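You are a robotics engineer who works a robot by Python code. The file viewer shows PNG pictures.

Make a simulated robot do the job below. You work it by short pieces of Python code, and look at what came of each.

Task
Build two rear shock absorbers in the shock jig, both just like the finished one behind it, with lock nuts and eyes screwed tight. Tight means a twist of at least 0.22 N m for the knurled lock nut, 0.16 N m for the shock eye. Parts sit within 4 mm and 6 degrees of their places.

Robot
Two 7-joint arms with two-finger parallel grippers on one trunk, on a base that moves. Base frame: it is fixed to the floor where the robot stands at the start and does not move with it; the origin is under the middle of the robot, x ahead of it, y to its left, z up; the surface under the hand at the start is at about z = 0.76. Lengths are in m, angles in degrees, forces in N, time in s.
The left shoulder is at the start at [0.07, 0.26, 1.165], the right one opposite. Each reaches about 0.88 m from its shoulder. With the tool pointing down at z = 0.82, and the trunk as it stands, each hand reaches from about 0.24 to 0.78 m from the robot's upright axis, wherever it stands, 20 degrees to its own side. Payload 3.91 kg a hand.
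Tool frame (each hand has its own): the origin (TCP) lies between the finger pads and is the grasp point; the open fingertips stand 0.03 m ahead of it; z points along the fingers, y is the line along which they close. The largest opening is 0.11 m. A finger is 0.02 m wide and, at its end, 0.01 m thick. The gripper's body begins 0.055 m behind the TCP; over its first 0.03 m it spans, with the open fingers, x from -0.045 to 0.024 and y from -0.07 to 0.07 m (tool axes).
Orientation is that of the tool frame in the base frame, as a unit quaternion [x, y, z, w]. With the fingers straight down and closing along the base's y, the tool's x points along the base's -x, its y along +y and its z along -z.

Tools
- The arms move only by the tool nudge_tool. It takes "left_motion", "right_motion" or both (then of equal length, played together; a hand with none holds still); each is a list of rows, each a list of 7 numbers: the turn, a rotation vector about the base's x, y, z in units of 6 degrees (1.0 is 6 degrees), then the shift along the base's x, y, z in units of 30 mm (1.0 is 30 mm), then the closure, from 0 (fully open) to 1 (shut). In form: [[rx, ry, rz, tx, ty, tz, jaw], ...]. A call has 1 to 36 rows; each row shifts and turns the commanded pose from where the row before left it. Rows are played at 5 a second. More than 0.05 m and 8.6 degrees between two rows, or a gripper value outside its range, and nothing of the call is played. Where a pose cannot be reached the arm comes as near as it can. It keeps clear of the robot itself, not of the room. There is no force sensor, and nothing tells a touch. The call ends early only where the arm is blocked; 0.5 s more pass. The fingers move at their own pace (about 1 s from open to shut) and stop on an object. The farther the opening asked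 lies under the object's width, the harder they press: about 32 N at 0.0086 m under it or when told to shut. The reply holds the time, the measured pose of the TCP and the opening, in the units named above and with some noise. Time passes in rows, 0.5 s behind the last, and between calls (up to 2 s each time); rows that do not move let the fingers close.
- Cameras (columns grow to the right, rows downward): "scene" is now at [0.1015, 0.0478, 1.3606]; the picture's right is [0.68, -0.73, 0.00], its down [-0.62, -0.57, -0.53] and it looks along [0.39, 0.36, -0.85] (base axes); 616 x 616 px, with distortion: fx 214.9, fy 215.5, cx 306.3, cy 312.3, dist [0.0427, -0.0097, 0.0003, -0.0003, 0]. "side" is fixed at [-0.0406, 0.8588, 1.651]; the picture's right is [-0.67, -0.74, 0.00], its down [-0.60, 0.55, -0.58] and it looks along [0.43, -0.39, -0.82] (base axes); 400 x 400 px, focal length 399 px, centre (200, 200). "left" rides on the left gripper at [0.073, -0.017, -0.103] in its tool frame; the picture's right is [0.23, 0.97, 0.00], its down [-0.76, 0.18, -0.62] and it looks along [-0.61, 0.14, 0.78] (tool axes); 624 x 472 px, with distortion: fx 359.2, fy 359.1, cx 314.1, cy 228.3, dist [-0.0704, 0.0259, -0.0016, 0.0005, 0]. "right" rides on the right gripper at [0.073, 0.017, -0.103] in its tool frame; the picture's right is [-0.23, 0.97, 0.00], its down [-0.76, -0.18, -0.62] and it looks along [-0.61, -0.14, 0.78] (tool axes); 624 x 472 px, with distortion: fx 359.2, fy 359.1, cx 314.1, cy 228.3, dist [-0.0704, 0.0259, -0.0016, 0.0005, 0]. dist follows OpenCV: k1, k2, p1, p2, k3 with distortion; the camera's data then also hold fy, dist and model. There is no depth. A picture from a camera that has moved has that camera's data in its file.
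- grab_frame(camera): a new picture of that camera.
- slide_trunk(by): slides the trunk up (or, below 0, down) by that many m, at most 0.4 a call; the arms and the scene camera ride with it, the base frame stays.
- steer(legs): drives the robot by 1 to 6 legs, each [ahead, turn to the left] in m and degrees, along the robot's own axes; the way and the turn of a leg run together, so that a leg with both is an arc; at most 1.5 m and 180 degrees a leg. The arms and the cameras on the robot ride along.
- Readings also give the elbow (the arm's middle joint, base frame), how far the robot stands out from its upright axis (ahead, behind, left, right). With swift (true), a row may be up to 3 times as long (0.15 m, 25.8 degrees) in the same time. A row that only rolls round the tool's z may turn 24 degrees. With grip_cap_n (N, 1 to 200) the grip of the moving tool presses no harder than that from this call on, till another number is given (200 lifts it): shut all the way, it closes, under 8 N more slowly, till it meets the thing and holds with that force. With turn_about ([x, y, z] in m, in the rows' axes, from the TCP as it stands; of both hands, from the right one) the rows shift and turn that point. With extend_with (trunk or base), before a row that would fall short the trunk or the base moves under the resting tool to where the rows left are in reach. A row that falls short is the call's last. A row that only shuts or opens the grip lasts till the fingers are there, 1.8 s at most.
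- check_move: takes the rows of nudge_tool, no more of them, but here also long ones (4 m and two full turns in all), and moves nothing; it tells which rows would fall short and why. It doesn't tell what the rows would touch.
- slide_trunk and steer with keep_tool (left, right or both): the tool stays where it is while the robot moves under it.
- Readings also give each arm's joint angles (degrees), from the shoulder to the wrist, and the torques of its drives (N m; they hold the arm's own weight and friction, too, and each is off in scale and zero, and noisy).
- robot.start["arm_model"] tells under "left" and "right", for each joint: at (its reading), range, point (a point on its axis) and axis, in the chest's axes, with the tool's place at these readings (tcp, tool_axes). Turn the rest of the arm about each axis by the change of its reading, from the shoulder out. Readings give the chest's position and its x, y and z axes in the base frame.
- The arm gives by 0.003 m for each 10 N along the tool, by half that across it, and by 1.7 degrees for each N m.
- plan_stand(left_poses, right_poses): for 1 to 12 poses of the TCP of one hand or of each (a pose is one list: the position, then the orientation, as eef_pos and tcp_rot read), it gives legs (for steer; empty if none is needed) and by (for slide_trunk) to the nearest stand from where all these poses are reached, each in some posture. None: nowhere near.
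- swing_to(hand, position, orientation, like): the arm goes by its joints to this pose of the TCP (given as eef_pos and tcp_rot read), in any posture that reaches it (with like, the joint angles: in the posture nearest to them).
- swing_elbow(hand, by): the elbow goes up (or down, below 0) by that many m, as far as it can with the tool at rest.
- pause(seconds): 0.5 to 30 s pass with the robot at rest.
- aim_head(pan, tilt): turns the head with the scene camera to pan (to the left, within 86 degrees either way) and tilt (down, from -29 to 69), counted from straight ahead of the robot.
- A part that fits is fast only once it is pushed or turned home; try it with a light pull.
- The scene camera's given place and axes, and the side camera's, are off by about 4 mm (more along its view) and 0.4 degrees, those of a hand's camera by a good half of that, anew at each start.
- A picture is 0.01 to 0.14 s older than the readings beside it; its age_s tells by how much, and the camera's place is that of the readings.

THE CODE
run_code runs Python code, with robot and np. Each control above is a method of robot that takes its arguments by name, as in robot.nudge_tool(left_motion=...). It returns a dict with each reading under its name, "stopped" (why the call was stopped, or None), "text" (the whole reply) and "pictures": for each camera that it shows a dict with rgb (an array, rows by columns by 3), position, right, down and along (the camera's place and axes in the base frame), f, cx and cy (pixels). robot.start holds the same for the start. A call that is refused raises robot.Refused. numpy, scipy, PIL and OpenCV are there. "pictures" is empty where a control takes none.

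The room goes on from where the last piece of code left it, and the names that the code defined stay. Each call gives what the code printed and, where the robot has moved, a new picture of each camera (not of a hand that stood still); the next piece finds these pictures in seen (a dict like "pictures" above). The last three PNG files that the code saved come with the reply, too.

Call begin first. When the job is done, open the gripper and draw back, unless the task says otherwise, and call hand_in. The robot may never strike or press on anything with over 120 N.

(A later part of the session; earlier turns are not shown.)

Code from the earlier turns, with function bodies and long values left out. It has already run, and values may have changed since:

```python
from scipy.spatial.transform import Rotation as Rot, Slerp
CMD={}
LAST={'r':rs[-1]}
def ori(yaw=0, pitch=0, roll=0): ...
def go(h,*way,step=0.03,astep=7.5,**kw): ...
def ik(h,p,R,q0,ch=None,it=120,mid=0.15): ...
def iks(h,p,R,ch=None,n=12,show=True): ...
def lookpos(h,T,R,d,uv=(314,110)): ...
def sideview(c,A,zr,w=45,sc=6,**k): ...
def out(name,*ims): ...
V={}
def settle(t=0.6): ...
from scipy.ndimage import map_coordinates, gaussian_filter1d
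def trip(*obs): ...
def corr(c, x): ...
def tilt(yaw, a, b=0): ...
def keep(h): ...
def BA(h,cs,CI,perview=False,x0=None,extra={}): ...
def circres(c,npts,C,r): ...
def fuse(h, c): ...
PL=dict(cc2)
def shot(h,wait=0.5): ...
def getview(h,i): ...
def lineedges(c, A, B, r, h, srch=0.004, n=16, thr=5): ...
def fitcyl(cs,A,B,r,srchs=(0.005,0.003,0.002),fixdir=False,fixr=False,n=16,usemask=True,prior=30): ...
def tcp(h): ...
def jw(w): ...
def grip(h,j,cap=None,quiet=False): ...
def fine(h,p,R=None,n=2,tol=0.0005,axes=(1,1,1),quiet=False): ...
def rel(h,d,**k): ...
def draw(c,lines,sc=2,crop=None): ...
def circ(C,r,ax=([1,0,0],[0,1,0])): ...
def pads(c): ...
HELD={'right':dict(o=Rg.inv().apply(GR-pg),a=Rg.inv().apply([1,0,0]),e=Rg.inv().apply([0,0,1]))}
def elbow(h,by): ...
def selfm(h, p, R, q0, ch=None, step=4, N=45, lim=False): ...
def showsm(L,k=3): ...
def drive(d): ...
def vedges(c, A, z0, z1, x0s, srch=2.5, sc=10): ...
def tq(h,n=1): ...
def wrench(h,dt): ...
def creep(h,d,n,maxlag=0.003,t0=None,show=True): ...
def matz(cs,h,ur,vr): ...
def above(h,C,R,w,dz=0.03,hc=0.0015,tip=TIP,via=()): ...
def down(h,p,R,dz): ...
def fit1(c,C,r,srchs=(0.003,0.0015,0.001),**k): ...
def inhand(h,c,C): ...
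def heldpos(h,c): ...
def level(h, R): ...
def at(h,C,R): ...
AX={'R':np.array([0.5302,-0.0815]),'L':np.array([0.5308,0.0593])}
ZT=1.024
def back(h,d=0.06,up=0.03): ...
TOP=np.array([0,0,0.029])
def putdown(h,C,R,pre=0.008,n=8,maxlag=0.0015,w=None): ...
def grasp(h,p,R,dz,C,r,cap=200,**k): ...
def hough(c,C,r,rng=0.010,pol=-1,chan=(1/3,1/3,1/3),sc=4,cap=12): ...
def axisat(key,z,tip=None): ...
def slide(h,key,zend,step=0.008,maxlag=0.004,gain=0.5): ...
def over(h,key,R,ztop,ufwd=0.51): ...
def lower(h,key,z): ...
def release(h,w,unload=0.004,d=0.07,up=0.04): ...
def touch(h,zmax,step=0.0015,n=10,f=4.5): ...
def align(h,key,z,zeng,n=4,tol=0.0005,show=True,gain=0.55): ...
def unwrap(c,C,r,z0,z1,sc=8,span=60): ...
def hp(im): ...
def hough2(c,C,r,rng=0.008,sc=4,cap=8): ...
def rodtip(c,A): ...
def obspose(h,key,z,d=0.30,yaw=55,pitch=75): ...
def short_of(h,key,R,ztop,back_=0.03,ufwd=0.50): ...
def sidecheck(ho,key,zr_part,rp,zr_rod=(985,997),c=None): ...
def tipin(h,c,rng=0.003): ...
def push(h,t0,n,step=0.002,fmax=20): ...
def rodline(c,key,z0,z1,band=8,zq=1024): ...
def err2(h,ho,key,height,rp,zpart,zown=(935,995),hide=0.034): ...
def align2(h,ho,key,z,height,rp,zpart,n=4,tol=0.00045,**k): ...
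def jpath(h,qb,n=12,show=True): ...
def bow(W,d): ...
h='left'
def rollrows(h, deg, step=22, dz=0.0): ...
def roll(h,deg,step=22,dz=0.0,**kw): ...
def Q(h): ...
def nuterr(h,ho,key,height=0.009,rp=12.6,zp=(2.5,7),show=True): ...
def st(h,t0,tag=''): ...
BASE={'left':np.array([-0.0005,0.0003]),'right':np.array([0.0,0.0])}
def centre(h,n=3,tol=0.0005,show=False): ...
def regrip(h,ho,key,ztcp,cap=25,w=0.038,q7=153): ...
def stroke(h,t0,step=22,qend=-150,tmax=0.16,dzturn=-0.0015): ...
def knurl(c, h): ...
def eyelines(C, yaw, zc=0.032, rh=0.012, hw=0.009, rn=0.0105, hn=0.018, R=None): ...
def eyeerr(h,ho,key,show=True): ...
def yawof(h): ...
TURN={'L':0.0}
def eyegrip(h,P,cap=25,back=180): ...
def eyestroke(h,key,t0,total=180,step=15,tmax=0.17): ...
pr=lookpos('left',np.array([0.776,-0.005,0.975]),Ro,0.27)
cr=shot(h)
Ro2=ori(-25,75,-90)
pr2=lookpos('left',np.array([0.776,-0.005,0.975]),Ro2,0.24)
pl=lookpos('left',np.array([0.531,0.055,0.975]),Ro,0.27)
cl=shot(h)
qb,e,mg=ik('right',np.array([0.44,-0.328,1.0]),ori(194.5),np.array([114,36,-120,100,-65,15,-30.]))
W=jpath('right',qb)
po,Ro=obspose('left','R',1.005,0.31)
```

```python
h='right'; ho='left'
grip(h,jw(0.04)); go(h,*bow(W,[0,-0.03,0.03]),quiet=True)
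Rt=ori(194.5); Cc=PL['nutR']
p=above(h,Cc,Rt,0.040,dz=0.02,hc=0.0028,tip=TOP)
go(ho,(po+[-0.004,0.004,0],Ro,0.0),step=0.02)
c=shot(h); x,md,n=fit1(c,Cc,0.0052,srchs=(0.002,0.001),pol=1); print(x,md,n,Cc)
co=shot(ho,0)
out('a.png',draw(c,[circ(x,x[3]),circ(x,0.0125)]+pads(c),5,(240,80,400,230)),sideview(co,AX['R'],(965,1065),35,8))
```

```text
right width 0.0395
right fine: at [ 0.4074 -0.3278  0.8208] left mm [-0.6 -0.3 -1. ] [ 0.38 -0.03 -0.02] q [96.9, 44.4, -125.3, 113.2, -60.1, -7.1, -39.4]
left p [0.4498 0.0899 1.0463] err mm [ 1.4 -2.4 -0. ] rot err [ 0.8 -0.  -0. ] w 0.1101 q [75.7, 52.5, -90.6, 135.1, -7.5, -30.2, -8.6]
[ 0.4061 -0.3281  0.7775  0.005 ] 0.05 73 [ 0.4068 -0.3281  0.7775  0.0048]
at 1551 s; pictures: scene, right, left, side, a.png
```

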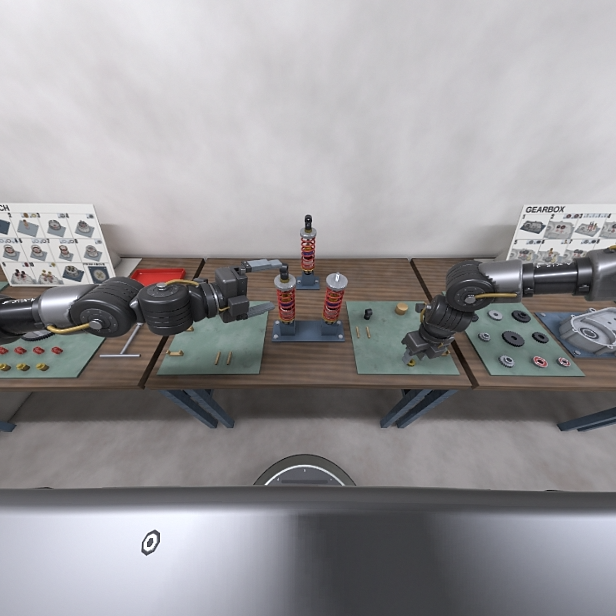

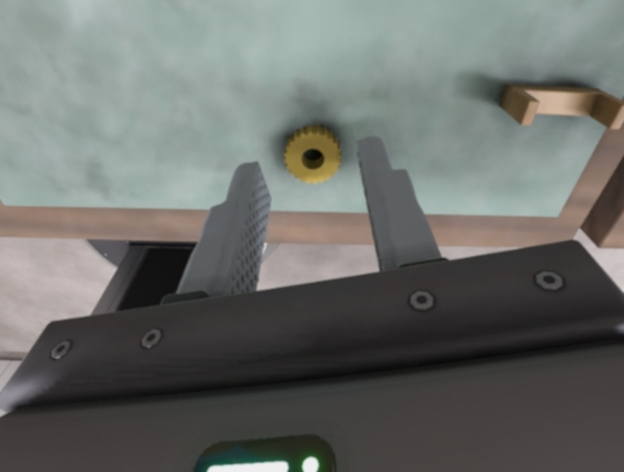

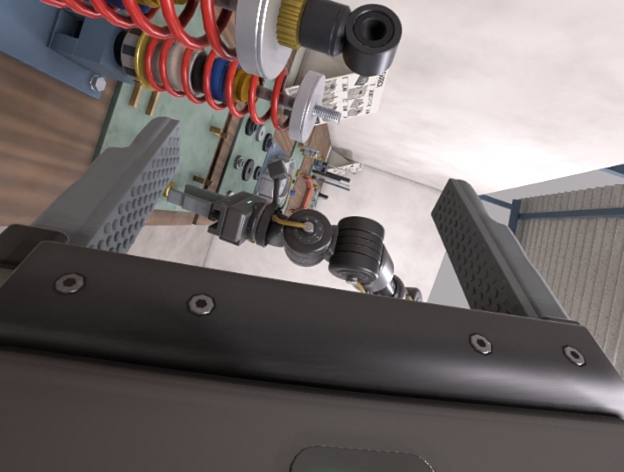

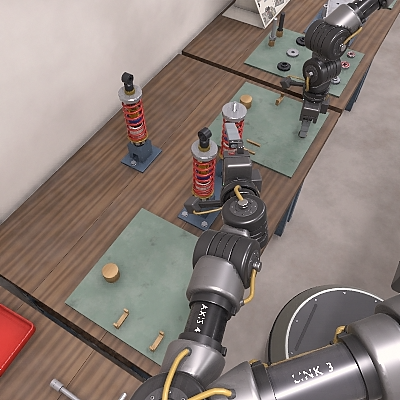

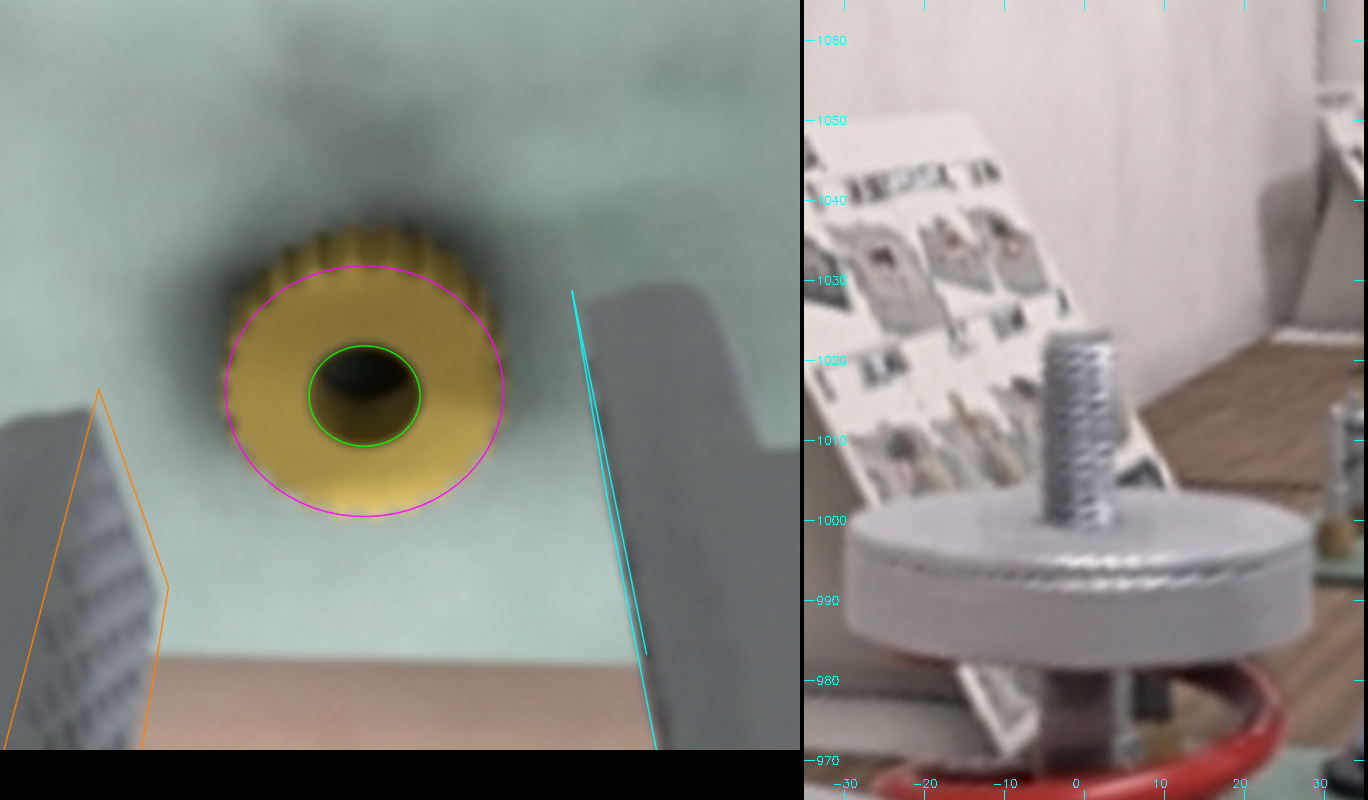

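```python
p=p+np.r_[x[:2]-Cc[:2],0]
down(h,p,Rt,0.02)
for i in range(4):
    c2=shot(h); x,md,n=fit1(c2,np.r_[x[:2],0.7772],0.0051,srchs=(0.002,0.001),pol=1); o=inhand(h,c2,x)['o']; print(x,o)
    if np.abs(o[:2]).max()<0.0005 or i==3: break
    rel(h,CMD[h][1].apply([o[0]*0.5,o[1]*0.5,0]),quiet=True)
grip(h,1.0,cap=25); c=shot(h); x,md,n=fit1(c,x,0.0051,srchs=(0.0015,0.001),pol=1); HELD[h]=inhand(h,c,x); print(x,HELD[h])
rel(h,[0,0,0.015],step=0.005,quiet=True); rel(h,[0.01,0,0.07],step=0.015,quiet=True)
Rw=Rot.from_euler('x',1.2,degrees=True)*ori(194.5); zz=at(h,np.r_[AX['R'],1.024+0.009+0.009],Rw)
go(h,([0.48,-0.24,zz[2]+0.015],Rw),(zz+[-0.02,-0.02,0.012],),(zz+[-0.022,0,0.003],),step=0.025,quiet=True)
c=shot(h); xt=fit1(c,np.r_[AX['R'],ZT],0.004,srchs=(0.002,0.001,0.0005),pol=0); print(xt); a0=draw(c,[circ(xt[0],xt[0][3])],4,(260,50,380,220))
go(h,(zz,),step=0.01,quiet=True); fine(h,zz,Rw,n=2)
c=shot(h); co=shot(ho,0); C,ax=heldpos(h,c); print(C,ax,Q(h)); a=sideview(co,AX['R'],(990,1060),25,10)
roll(h,180-25); roll(h,0.01); print(Q(h))
r=robot.check_move(right_motion=[[float(v) for v in w] for w in rollrows(h,25)]); print(r['text'])
out('a.png',a0,a)
```

```text
right fine: at [ 0.4055 -0.3278  0.8003] left mm [ 0.6 -0.3 -0.5] [-0.13  0.04 -0.08] q [93.2, 44.8, -124.0, 111.4, -59.1, -9.0, -41.4]
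[ 0.406  -0.3277  0.7772  0.005 ] [0.0004 0.     0.0231]
right width 0.0246
[ 0.4059 -0.3271  0.7772  0.005 ] {'o': array([ 0.0003, -0.0002,  0.0233]), 'a': array([-0.0002,  0.0036, -1.    ])}
(array([ 0.5295, -0.0868,  1.024 ,  0.0052]), 0.16, 49)
right fine: at [ 0.5297 -0.0859  1.0657] left mm [ 0.2 -1.3 -0.4] [-0.09  0.04 -0.05] q [119.6, 6.6, -116.4, 82.3, -70.0, 32.3, -30.0]
[ 0.53   -0.085   1.0424] [ 0.0001 -0.026   0.9997] [ 119.6    6.6 -116.4   82.3  -70.    32.3  -30. ]
[ 130.1    1.1 -138.    88.2  -42.2   40.8 -171.9]
right hand would fall short: row 1, 2 (row 1: joint 3, 7 at its end (1 is at the shoulder); short by 0.001 m and 6.0 degrees; another posture of the arm reaches the last pose; with extend_with the robot looks for a place from which the rows are in reach)
at 1571 s; pictures: scene, right, side, a.png
```

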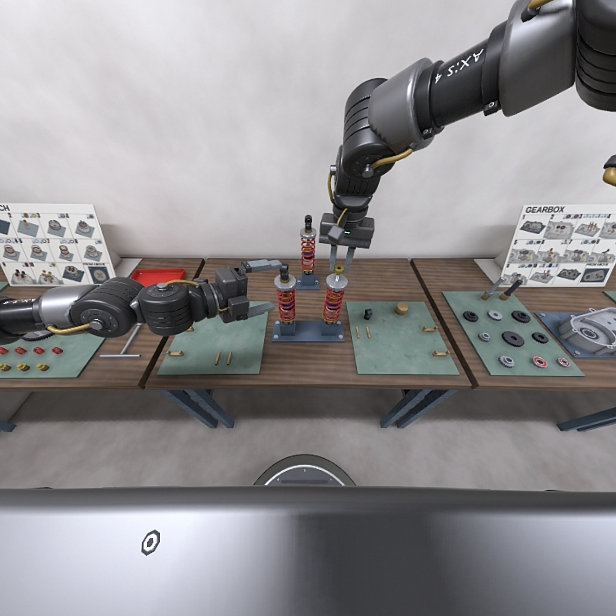

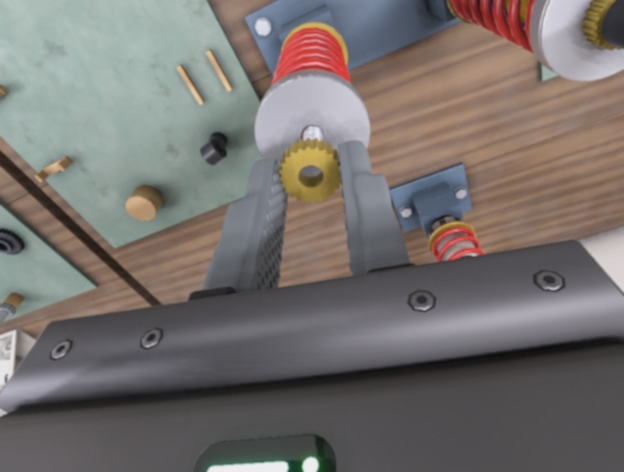

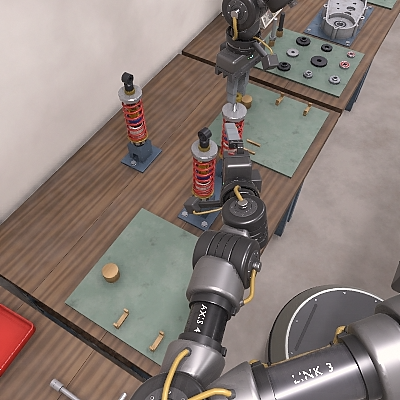

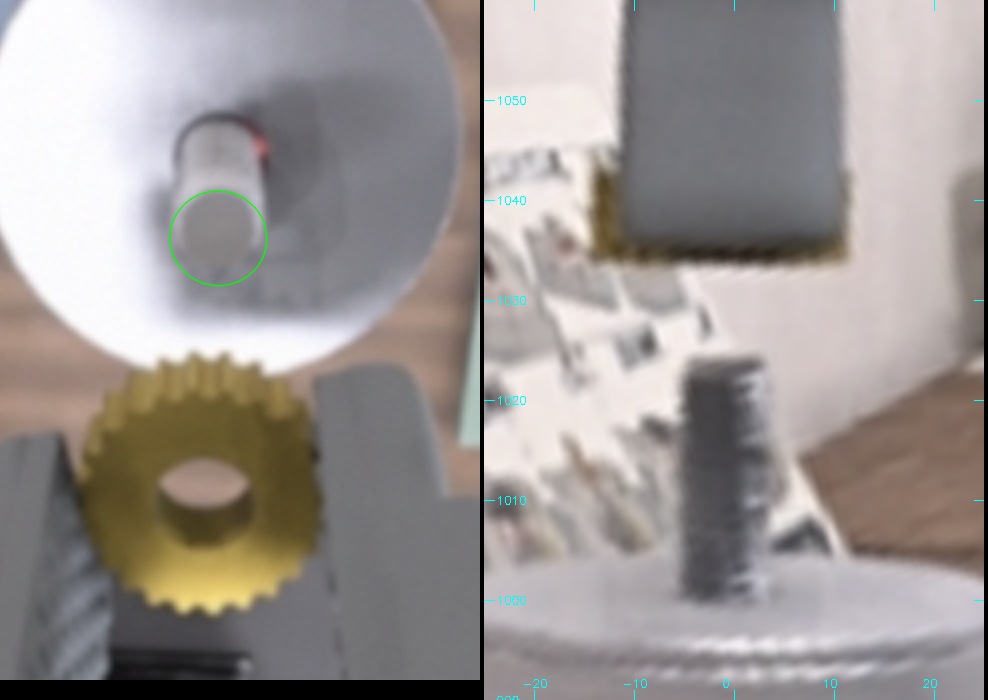

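```python
roll(h,-155); AX['R']=np.array([0.5300,-0.0868])
zz=at(h,np.r_[AX['R'],1.024+0.003+0.009],Rw); go(h,(CMD[h][0]+(zz-tcp(h)[0]),),step=0.003,quiet=True)
for i in range(4):
    d,B,c,co=nuterr(h,ho,'R')
    if np.abs(d).max()<0.00045 or np.abs(d).max()>0.003 or i==3: break
    rel(h,np.r_[d*0.6,-0.0002],quiet=True)
print(Q(h))
```

```text
bottom [ 0.5301 -0.0862  1.0271] own [-3.   6.1] 0.91 obs [-5.8  3.1] [-13.79  11.81] -0.36 -> e mm [0.13 0.91]
bottom [ 0.5306 -0.0875  1.0254] own [-4.8  6.2] 1.38 obs [-5.7  3.1] [-13.57  11.93] -0.48 -> e mm [0.13 1.37]
bottom [ 0.5303 -0.086   1.0261] own [-5.4  6.4] -0.34 obs [-5.8  3.2] [-14.   11.6] -0.1 -> e mm [ 0.19 -0.34]
[ 118.4    6.8 -115.7   82.5  -70.5   31.   -30.2]
at 1577 s; pictures: scene, right, side, a.png
```

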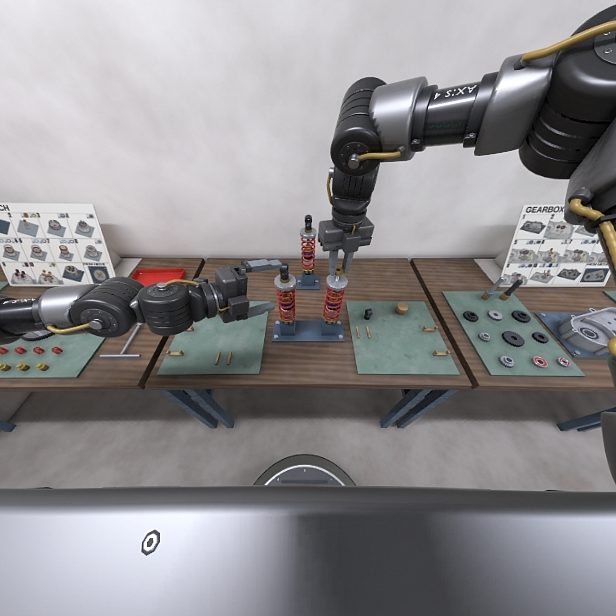

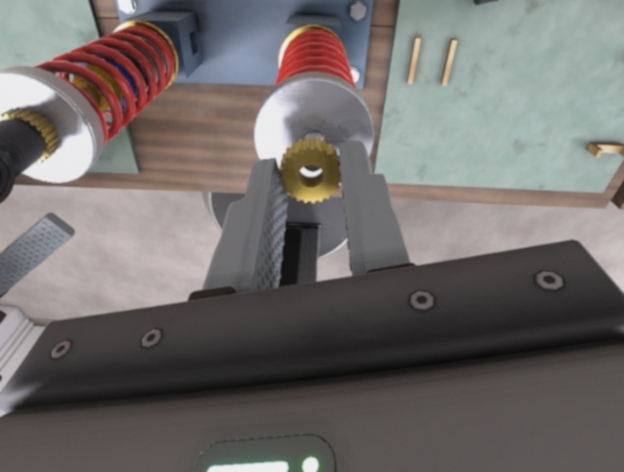

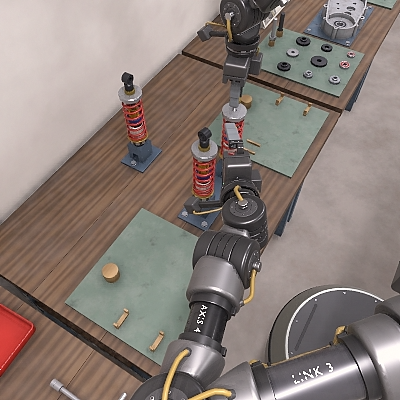

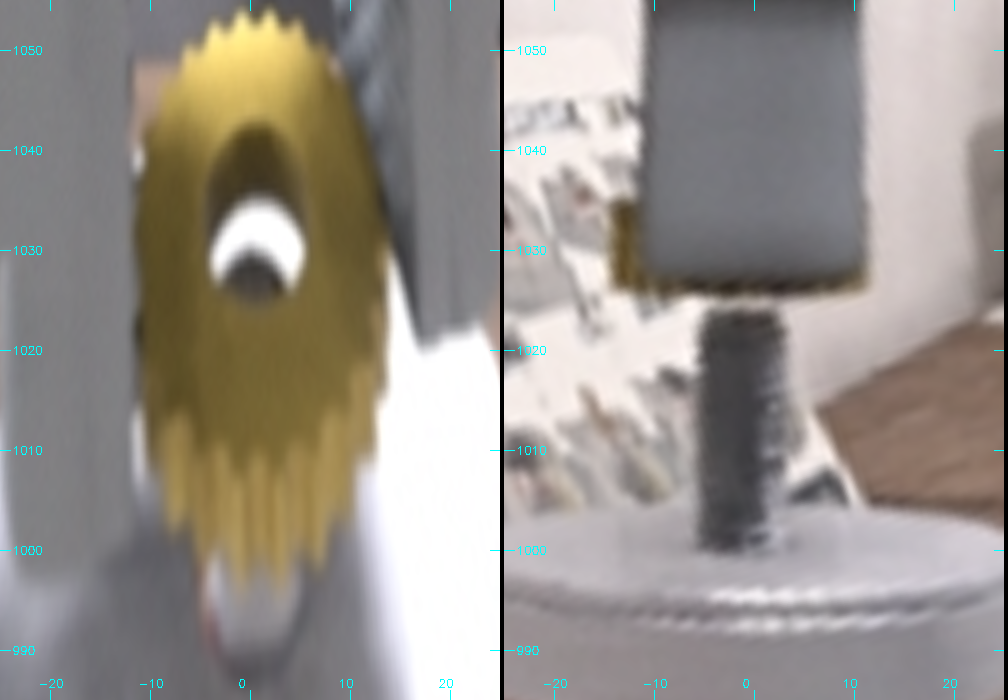

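```python
rel(h,[0.0001,-0.0003,0],quiet=True)
t0=tq(h,3); push(h,t0,7,step=0.001,fmax=4)
C=heldpos(h,shot(h))[0]; print(C)
if C[2]<1.0305:
    push(h,t0,int((C[2]-1.0175)/0.002),step=0.002,fmax=4)
d,B,c,co=nuterr(h,ho,'R')
```

```text
part [ 0.5304 -0.0862  1.0321] lag -1.0 F [3.1 1.7 0.7] 0.0246
part [ 0.5305 -0.0862  1.032 ] lag -1.9 F [-1.8 -1.2  0.1] 0.0246
part [ 0.53   -0.085   1.0303] lag -1.1 F [ 0.5  0.4 -0. ] 0.0246
part [ 0.53   -0.0849  1.0303] lag -2.1 F [ 0.3  0.3 -0.2] 0.0246
part [ 0.5299 -0.0863  1.0295] lag -2.3 F [ 2.2  1.5 -0.1] 0.0246
part [ 0.5297 -0.0858  1.0274] lag -1.2 F [-3.5 -1.5  0.9] 0.0246
part [ 0.5305 -0.0856  1.0269] lag -1.8 F [ 4.8  1.9 -0.3] 0.0246
[ 0.5304 -0.0856  1.0269]
part [ 0.5292 -0.0857  1.0245] lag -1.3 F [ 3.9  1.  -0.1] 0.0246
part [ 0.5296 -0.0855  1.0233] lag -2.1 F [ 0.3 -1.  -0.1] 0.0246
part [ 0.5297 -0.0853  1.0204] lag -1.3 F [-2.3 -2.7 -0.5] 0.0246
part [ 0.5293 -0.0854  1.0205] lag -3.3 F [2.9 1.6 0.8] 0.0246
bottom [ 0.5294 -0.0852  1.0115] own [-5.1  5.3] -1.5 obs [-6.9  6.2] [-13.49  12.91] -0.06 -> e mm [ 0.47 -1.51]
at 1585 s; pictures: scene, right, side, a.png
```

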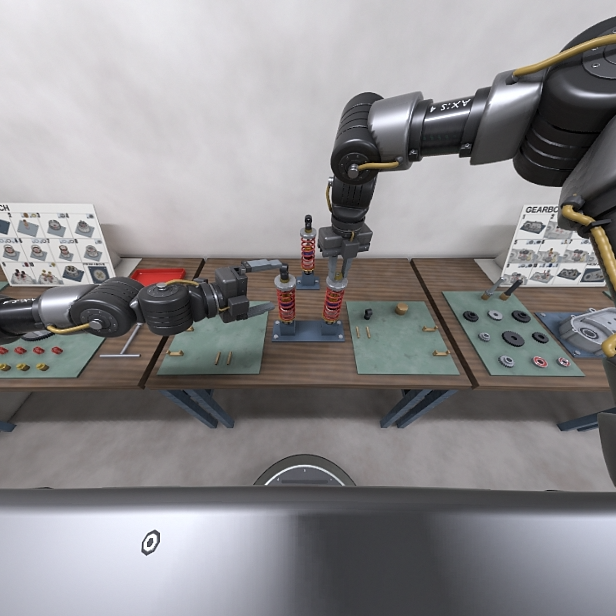

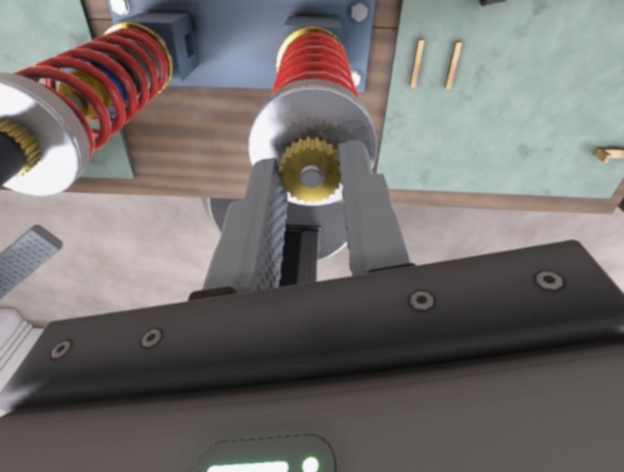

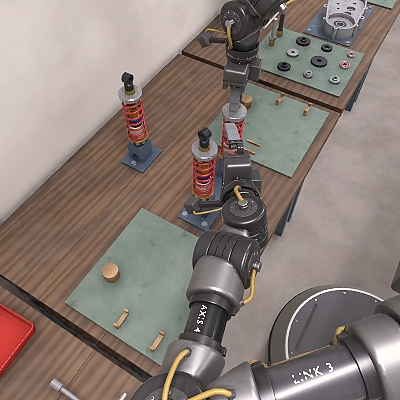

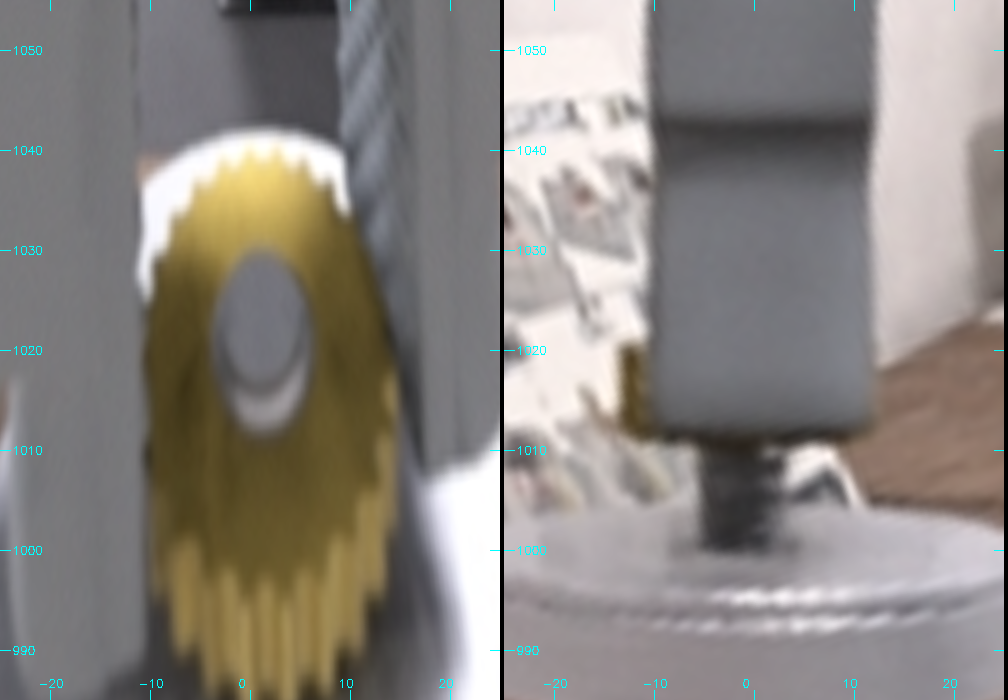

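```python
BASE['right']=np.array([-0.0007,-0.0002])
rel(h,[0.0003,-0.0005,-0.003],step=0.0015,quiet=True)
push(h,t0,9,step=0.001,fmax=4.0)
co=shot(ho); a=sideview(co,AX['R'],(985,1030),32,12)
TURN['nR']=0
for i in range(4):
    roll(h,-44,step=15,dz=-0.00015); TURN['nR']+=44; T7,F,p,er=st(h,t0,i)
    if abs(T7)>0.3: break
co=shot(ho); out('a.png',a,sideview(co,AX['R'],(985,1030),32,12))
```

```text
part [ 0.5299 -0.0867  1.0161] lag -2.9 F [1.4 0.2 0.4] 0.0246
part [ 0.53   -0.0859  1.0143] lag -2.1 F [ 0.5  2.5 -0.2] 0.0246
part [ 0.53   -0.0865  1.0142] lag -3.1 F [ 2.7 -0.   1.1] 0.0246
part [ 0.5295 -0.0871  1.0135] lag -3.3 F [5.9 1.1 5.3] 0.0246
0 p [ 0.5289 -0.0877  1.0365] lag [-0.4 -0.5 -3.1] er [-0.25 -0.03 -0.42] q7 14.3 T7 0.027 F [3.7 3.3 3.7] w 0.0246
1 p [ 0.5294 -0.0866  1.0365] lag [-0.9 -1.6 -3.3] er [-0.35  0.15 -0.16] q7 58.3 T7 0.037 F [2.1 1.4 2.9] w 0.0244
2 p [ 0.5299 -0.0857  1.0373] lag [-1.4 -2.4 -4.3] er [-0.41  0.33 -0.47] q7 102.3 T7 0.077 F [2.3 2.1 0.3] w 0.0244
3 p [ 0.5307 -0.0866  1.0368] lag [-2.2 -1.6 -3.9] er [-0.11  0.46 -0.12] q7 146.6 T7 0.107 F [4.7 2.  2.2] w 0.0244
at 1593 s; pictures: scene, right, side, a.png
```

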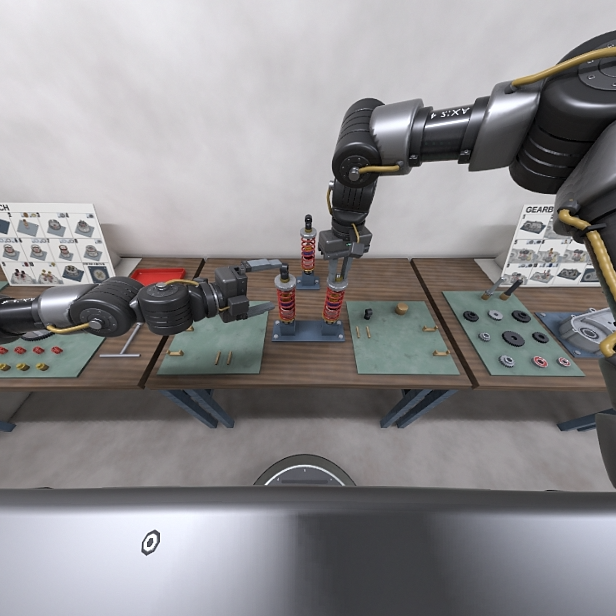

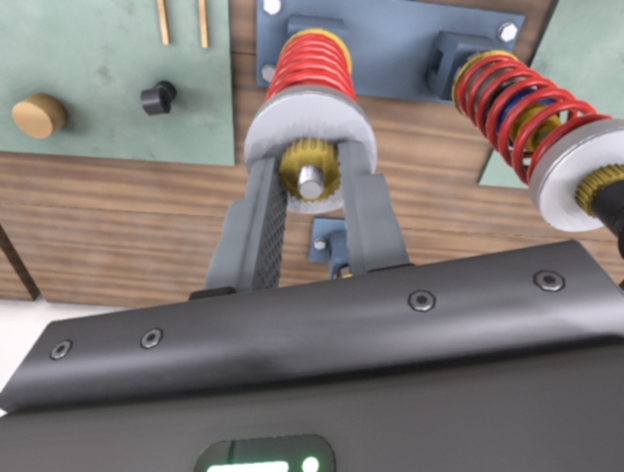

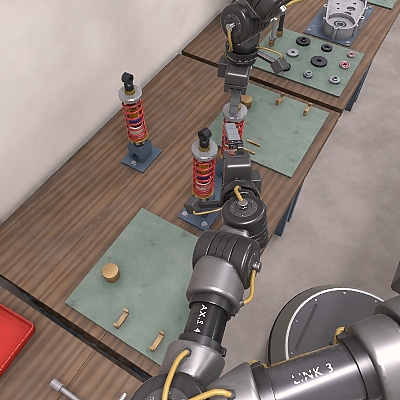

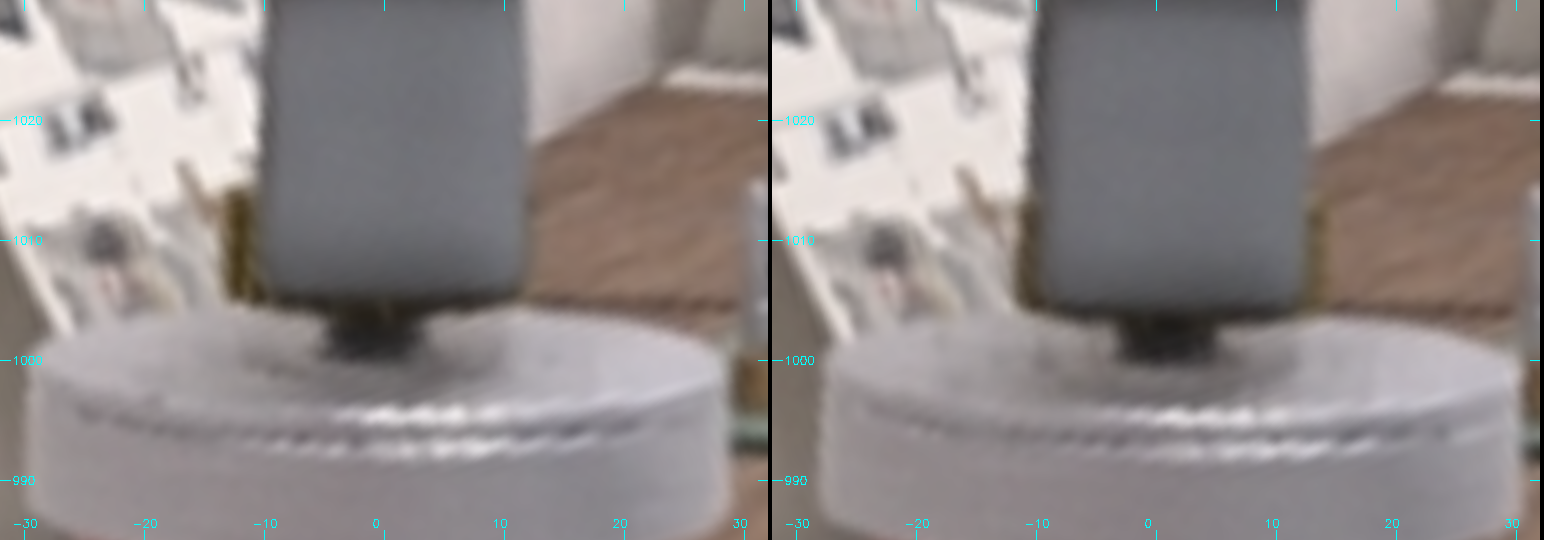

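```python
SG={'left':-1,'right':1}   # sign of joint 7 for a clockwise turn
def hedge(c,A,x0,x1,z0,srch=1.6,chan=(1/3,1/3,1/3),sc=10):
    im=sideview(c,A,(z0-srch,z0+srch),32,sc,grid=False).astype('f4')[:,int((x0+32)*sc):int((x1+32)*sc)]@np.array(chan,'f4')
    g=np.abs(gaussian_filter1d(im.mean(1),2.5,order=1,mode='nearest')); return round(z0+srch-np.argmax(g)/sc,2)
def regrip2(h,ho,key,ztcp,cap=25,w=0.038,yaw0=326,look=104.5):
    grip(h,jw(w),quiet=True); roll(h,(look-yawof(h))%360); co=shot(ho)
    roll(h,yaw0+4-yawof(h)); roll(h,-4)
    for i in range(2):
        dz=ztcp-tcp(h)[0][2]
        if abs(dz)>0.0007: rel(h,[0,0,np.clip(0.7*dz,-0.0015,0.0015)],quiet=True)
    c,xt=centre(h,n=2); t0=tq(h,4); grip(h,1.0,cap=cap,quiet=True); st(h,t0,'gripped')
    return t0,co
def stroke2(h,key,t0,total,step,tmax=0.17):
    L=[]
    for i in range(int(round(total/step))):
        roll(h,-step,step=11,dz=-0.0013*step/360); TURN[key]+=step; L.append(round(SG[h]*float(LAST['r'][h+'_joint torques'][6]-t0[6]),2)); TL.append((key,TURN[key],L[-1]))
        if L[-1]>tmax+0.1 or (len(L)>2 and np.mean(L[-3:])>tmax): print(L); st(h,t0,'torque! turned %d yaw %.0f'%(TURN[key],yawof(h))); return True
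    print(L); st(h,t0,'end %d'%TURN[key]); return False
TL=[]; CO=[]
rel(h,[0.0005,0.0005,0.002],quiet=True)
for k in range(3):
    t0,co=regrip2(h,ho,'R',1.0375-TURN['nR']/360*0.0013); CO.append((TURN['nR'],co))
    hit=stroke2(h,'nR',t0,308,22)
    if hit: break
out('a.png',*[sideview(c_,AX['R'],(988,1030),22,12) for _,c_ in CO])
```

```text
centre [0.25 0.57] 4.32 0.15 73 z 1.0371
 centre [0.25 0.56] 4.35 0.15 72 z 1.0372
 centre [1.01 0.46] 4.28 0.15 68 z 1.0369
gripped p [ 0.53   -0.0859  1.0376] lag [-0.9 -1.  -3.5] er [ 0.43  0.45 -0.58] q7 -151.8 T7 -0.055 F [-5.4 -2.3 -0.2] w 0.0245
[0.03, -0.04, 0.07, 0.03, 0.1, 0.04, -0.04, 0.1, 0.04, 0.02, 0.12, 0.09, 0.15, 0.04]
end 484 p [ 0.5315 -0.0857  1.0365] lag [-2.4 -1.3 -3.5] er [-0.14  0.36 -0.24] q7 147.1 T7 0.035 F [ 5.5  0.7 -6.6] w 0.0243
 centre [0.1  0.14] 4.31 0.18 70 z 1.0352
gripped p [ 0.5299 -0.0867  1.0351] lag [-0.8 -0.3 -3.6] er [ 0.31  0.49 -0.16] q7 -151.0 T7 -0.045 F [-2.5 -1.   0.6] w 0.025
[0.06, 0.02, 0.08, -0.01, -0.01, 0.01, 0.1, 0.05, -0.08, -0.01, -0.01, -0.03, 0.1, 0.05]
end 792 p [ 0.53   -0.0859  1.0346] lag [-0.9 -1.  -4.2] er [ 0.12  0.49 -0.53] q7 146.9 T7 0.045 F [ 7.1  1.3 -9.1] w 0.0244
 centre [0.14 1.48] 4.3 0.12 71 z 1.0346
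 centre [-1.19  0.41] 4.35 0.18 70 z 1.0357
 centre [ 0.35 -0.86] 4.33 0.15 69 z 1.0359
gripped p [ 0.531  -0.0854  1.0358] lag [-0.7 -1.  -5.4] er [ 0.4   0.39 -0.28] q7 -151.3 T7 0.025 F [ 1.7  0.7 -2.5] w 0.0247
[0.07, -0.01, 0.07, 0.05, -0.06, -0.01, 0.03, -0.0, 0.04, 0.07, 0.04, 0.11, -0.0, 0.03]
end 1100 p [ 0.5299 -0.0849  1.0352] lag [ 0.3 -1.4 -5.9] er [ 0.15  0.38 -0.21] q7 146.8 T7 0.025 F [ 6.8  0.7 -2.3] w 0.0244
at 1663 s; pictures: scene, side, a.png
```

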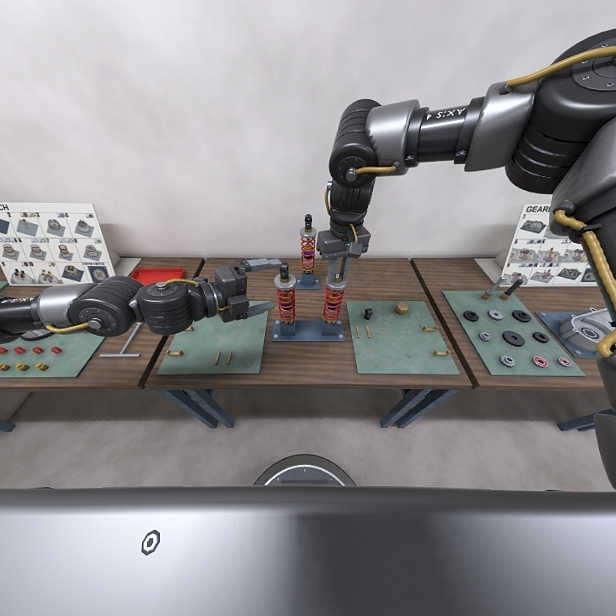

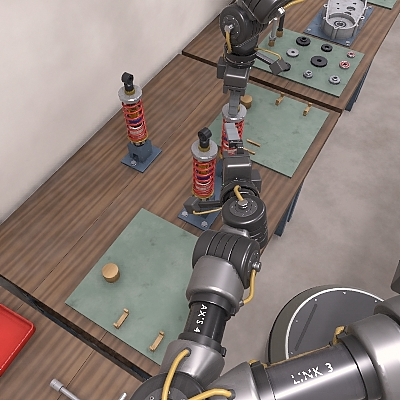

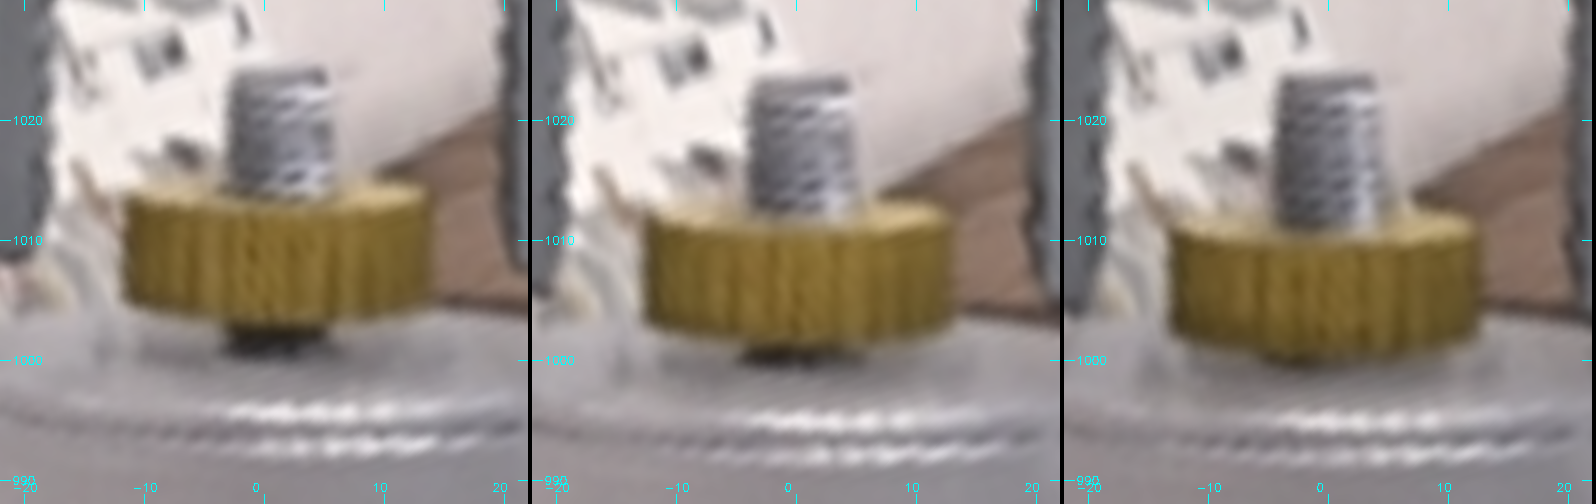

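```python
t0,co=regrip2(h,ho,'R',1.0340); CO.append((TURN['nR'],co))
hit=stroke2(h,'nR',t0,198,22)
if not hit:
    grip(h,jw(0.038),quiet=True); roll(h,104.5-yawof(h)); 
    t0,co=regrip2(h,ho,'R',1.0335,cap=200,look=yawof(h)+0.01); CO.append((TURN['nR'],co))
    hit=stroke2(h,'nR',t0,240,6,tmax=0.24)
out('a.png',*[sideview(c_,AX['R'],(988,1030),22,12) for _,c_ in CO[-2:]],sideview(shot(ho,0),AX['R'],(988,1030),30,12))
```

```text
centre [0.5  0.61] 4.33 0.18 66 z 1.0341
 centre [ 1.21 -0.89] 4.28 0.2 65 z 1.0334
 centre [ 0.21 -0.64] 4.35 0.18 70 z 1.0345
gripped p [ 0.5305 -0.0835  1.0343] lag [-1.2 -2.4 -6.4] er [ 0.34  0.32 -0.04] q7 -151.1 T7 0.070 F [0.1 0.7 1.6] w 0.0249
[0.05, -0.02, -0.04, 0.05, -0.08, -0.01, 0.0, 0.0, 0.01]
end 1298 p [ 0.5313 -0.0853  1.0338] lag [-2.  -0.6 -6.7] er [-0.33 -0.2  -0.22] q7 36.3 T7 0.010 F [10.9  1.6 -3.2] w 0.0243
 centre [ 0.42 -0.3 ] 4.33 0.18 62 z 1.0334
gripped p [ 0.5311 -0.0845  1.0331] lag [-1.8 -1.5 -5.9] er [0.23 0.13 0.02] q7 -151.2 T7 0.005 F [ 3.1 -0.9 -1. ] w 0.0246
[0.1, -0.02, 0.03, 0.07, 0.08, 0.07, 0.07, 0.1, 0.07, 0.08, 0.14, 0.1, 0.08, 0.08, 0.05, 0.1, 0.1, 0.1, 0.07, 0.14, 0.14, 0.14, 0.2, 0.17, 0.23, 0.2, 0.14, 0.35]
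torque! turned 1466 yaw 158 p [ 0.5315 -0.0848  1.0333] lag [-2.2 -1.1 -6.7] er [-0.25 -0.41 -0.86] q7 6.6 T7 0.345 F [ 8.4 -0.5 -5.9] w 0.0246
at 1710 s; pictures: scene, right, side, a.png
```

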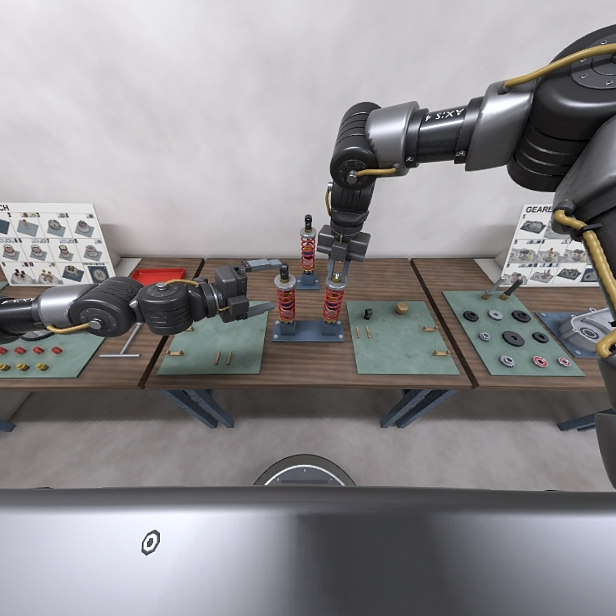

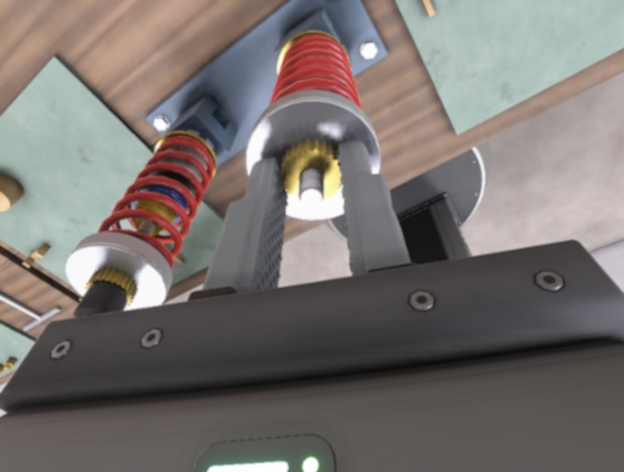

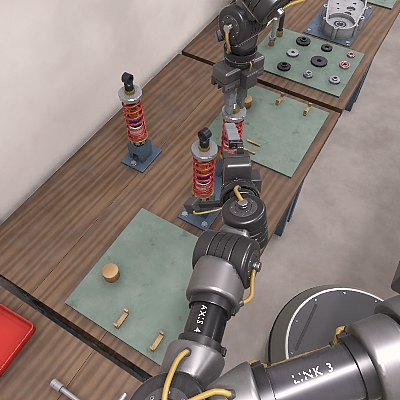

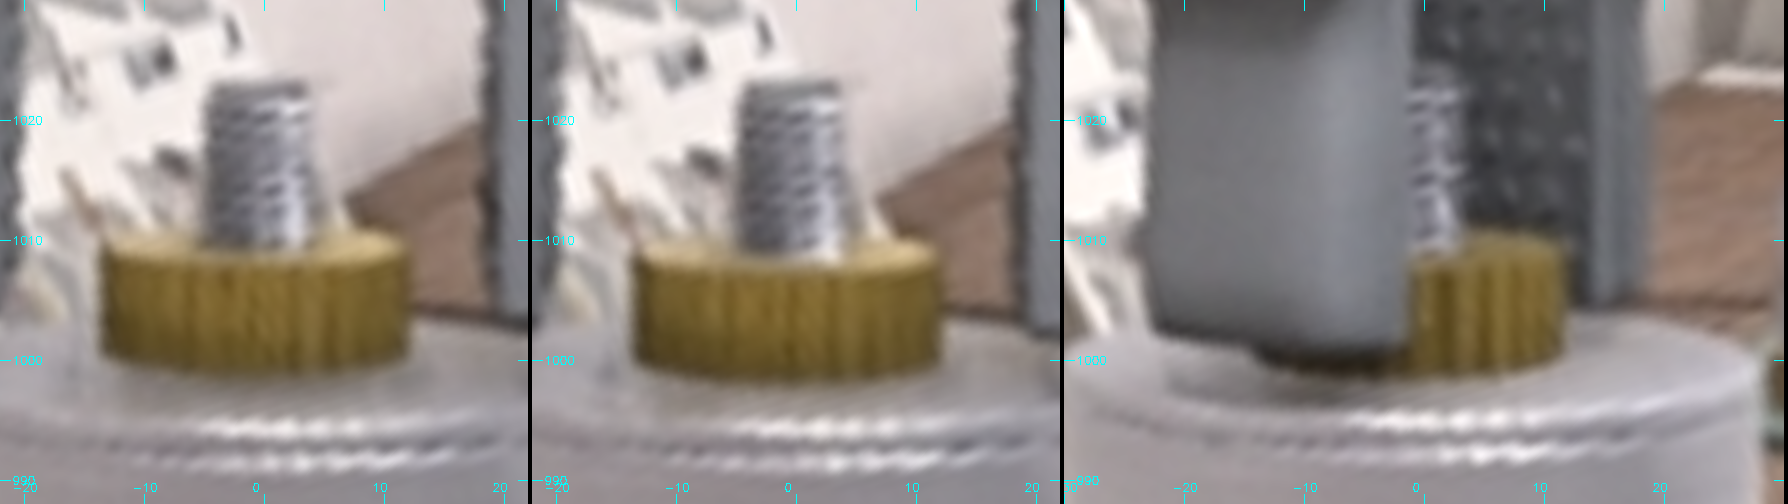

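```python
ims=[]; obs=[sideview(shot(ho,0),AX['R'],(815,1030),32,3.5)]
for i in range(8):
    roll(h,-5); TURN['nR']+=5; TT=[float(LAST['r'][h+'_joint torques'][6]-t0[6])]
    for k in range(2): settle(0.5); TT.append(float(LAST['r'][h+'_joint torques'][6]-t0[6]))
    c=shot(h,0); ims.append(draw(c,[],4,(270,130,355,210))); TL.append(('nR',TURN['nR'],TT[0]))
    print(TURN['nR'],np.round(TT,2),'q7',Q(h)[6],c['w'])
    if np.mean(TT[:2])>0.5: break
obs.append(sideview(shot(ho,0),AX['R'],(815,1030),32,3.5))
while len(ims)<8: ims.append(ims[-1]*0)
out('a.png',np.vstack([np.hstack(ims[:4]),np.hstack(ims[4:8])]),*obs)
```

```text
1471 [0.34 0.22 0.16] q7 12.0 0.0246
1476 [0.31 0.26 0.18] q7 16.2 0.0248
1481 [0.2  0.18 0.1 ] q7 21.3 0.0248
1486 [0.08 0.16 0.06] q7 26.6 0.0247
1491 [0.06 0.02 0.05] q7 31.4 0.0244
1496 [0.26 0.29 0.1 ] q7 36.6 0.0243
1501 [0.18 0.1  0.16] q7 41.5 0.0243
1506 [0.16 0.14 0.22] q7 46.2 0.0243
at 1723 s; pictures: scene, right, side, a.png
```

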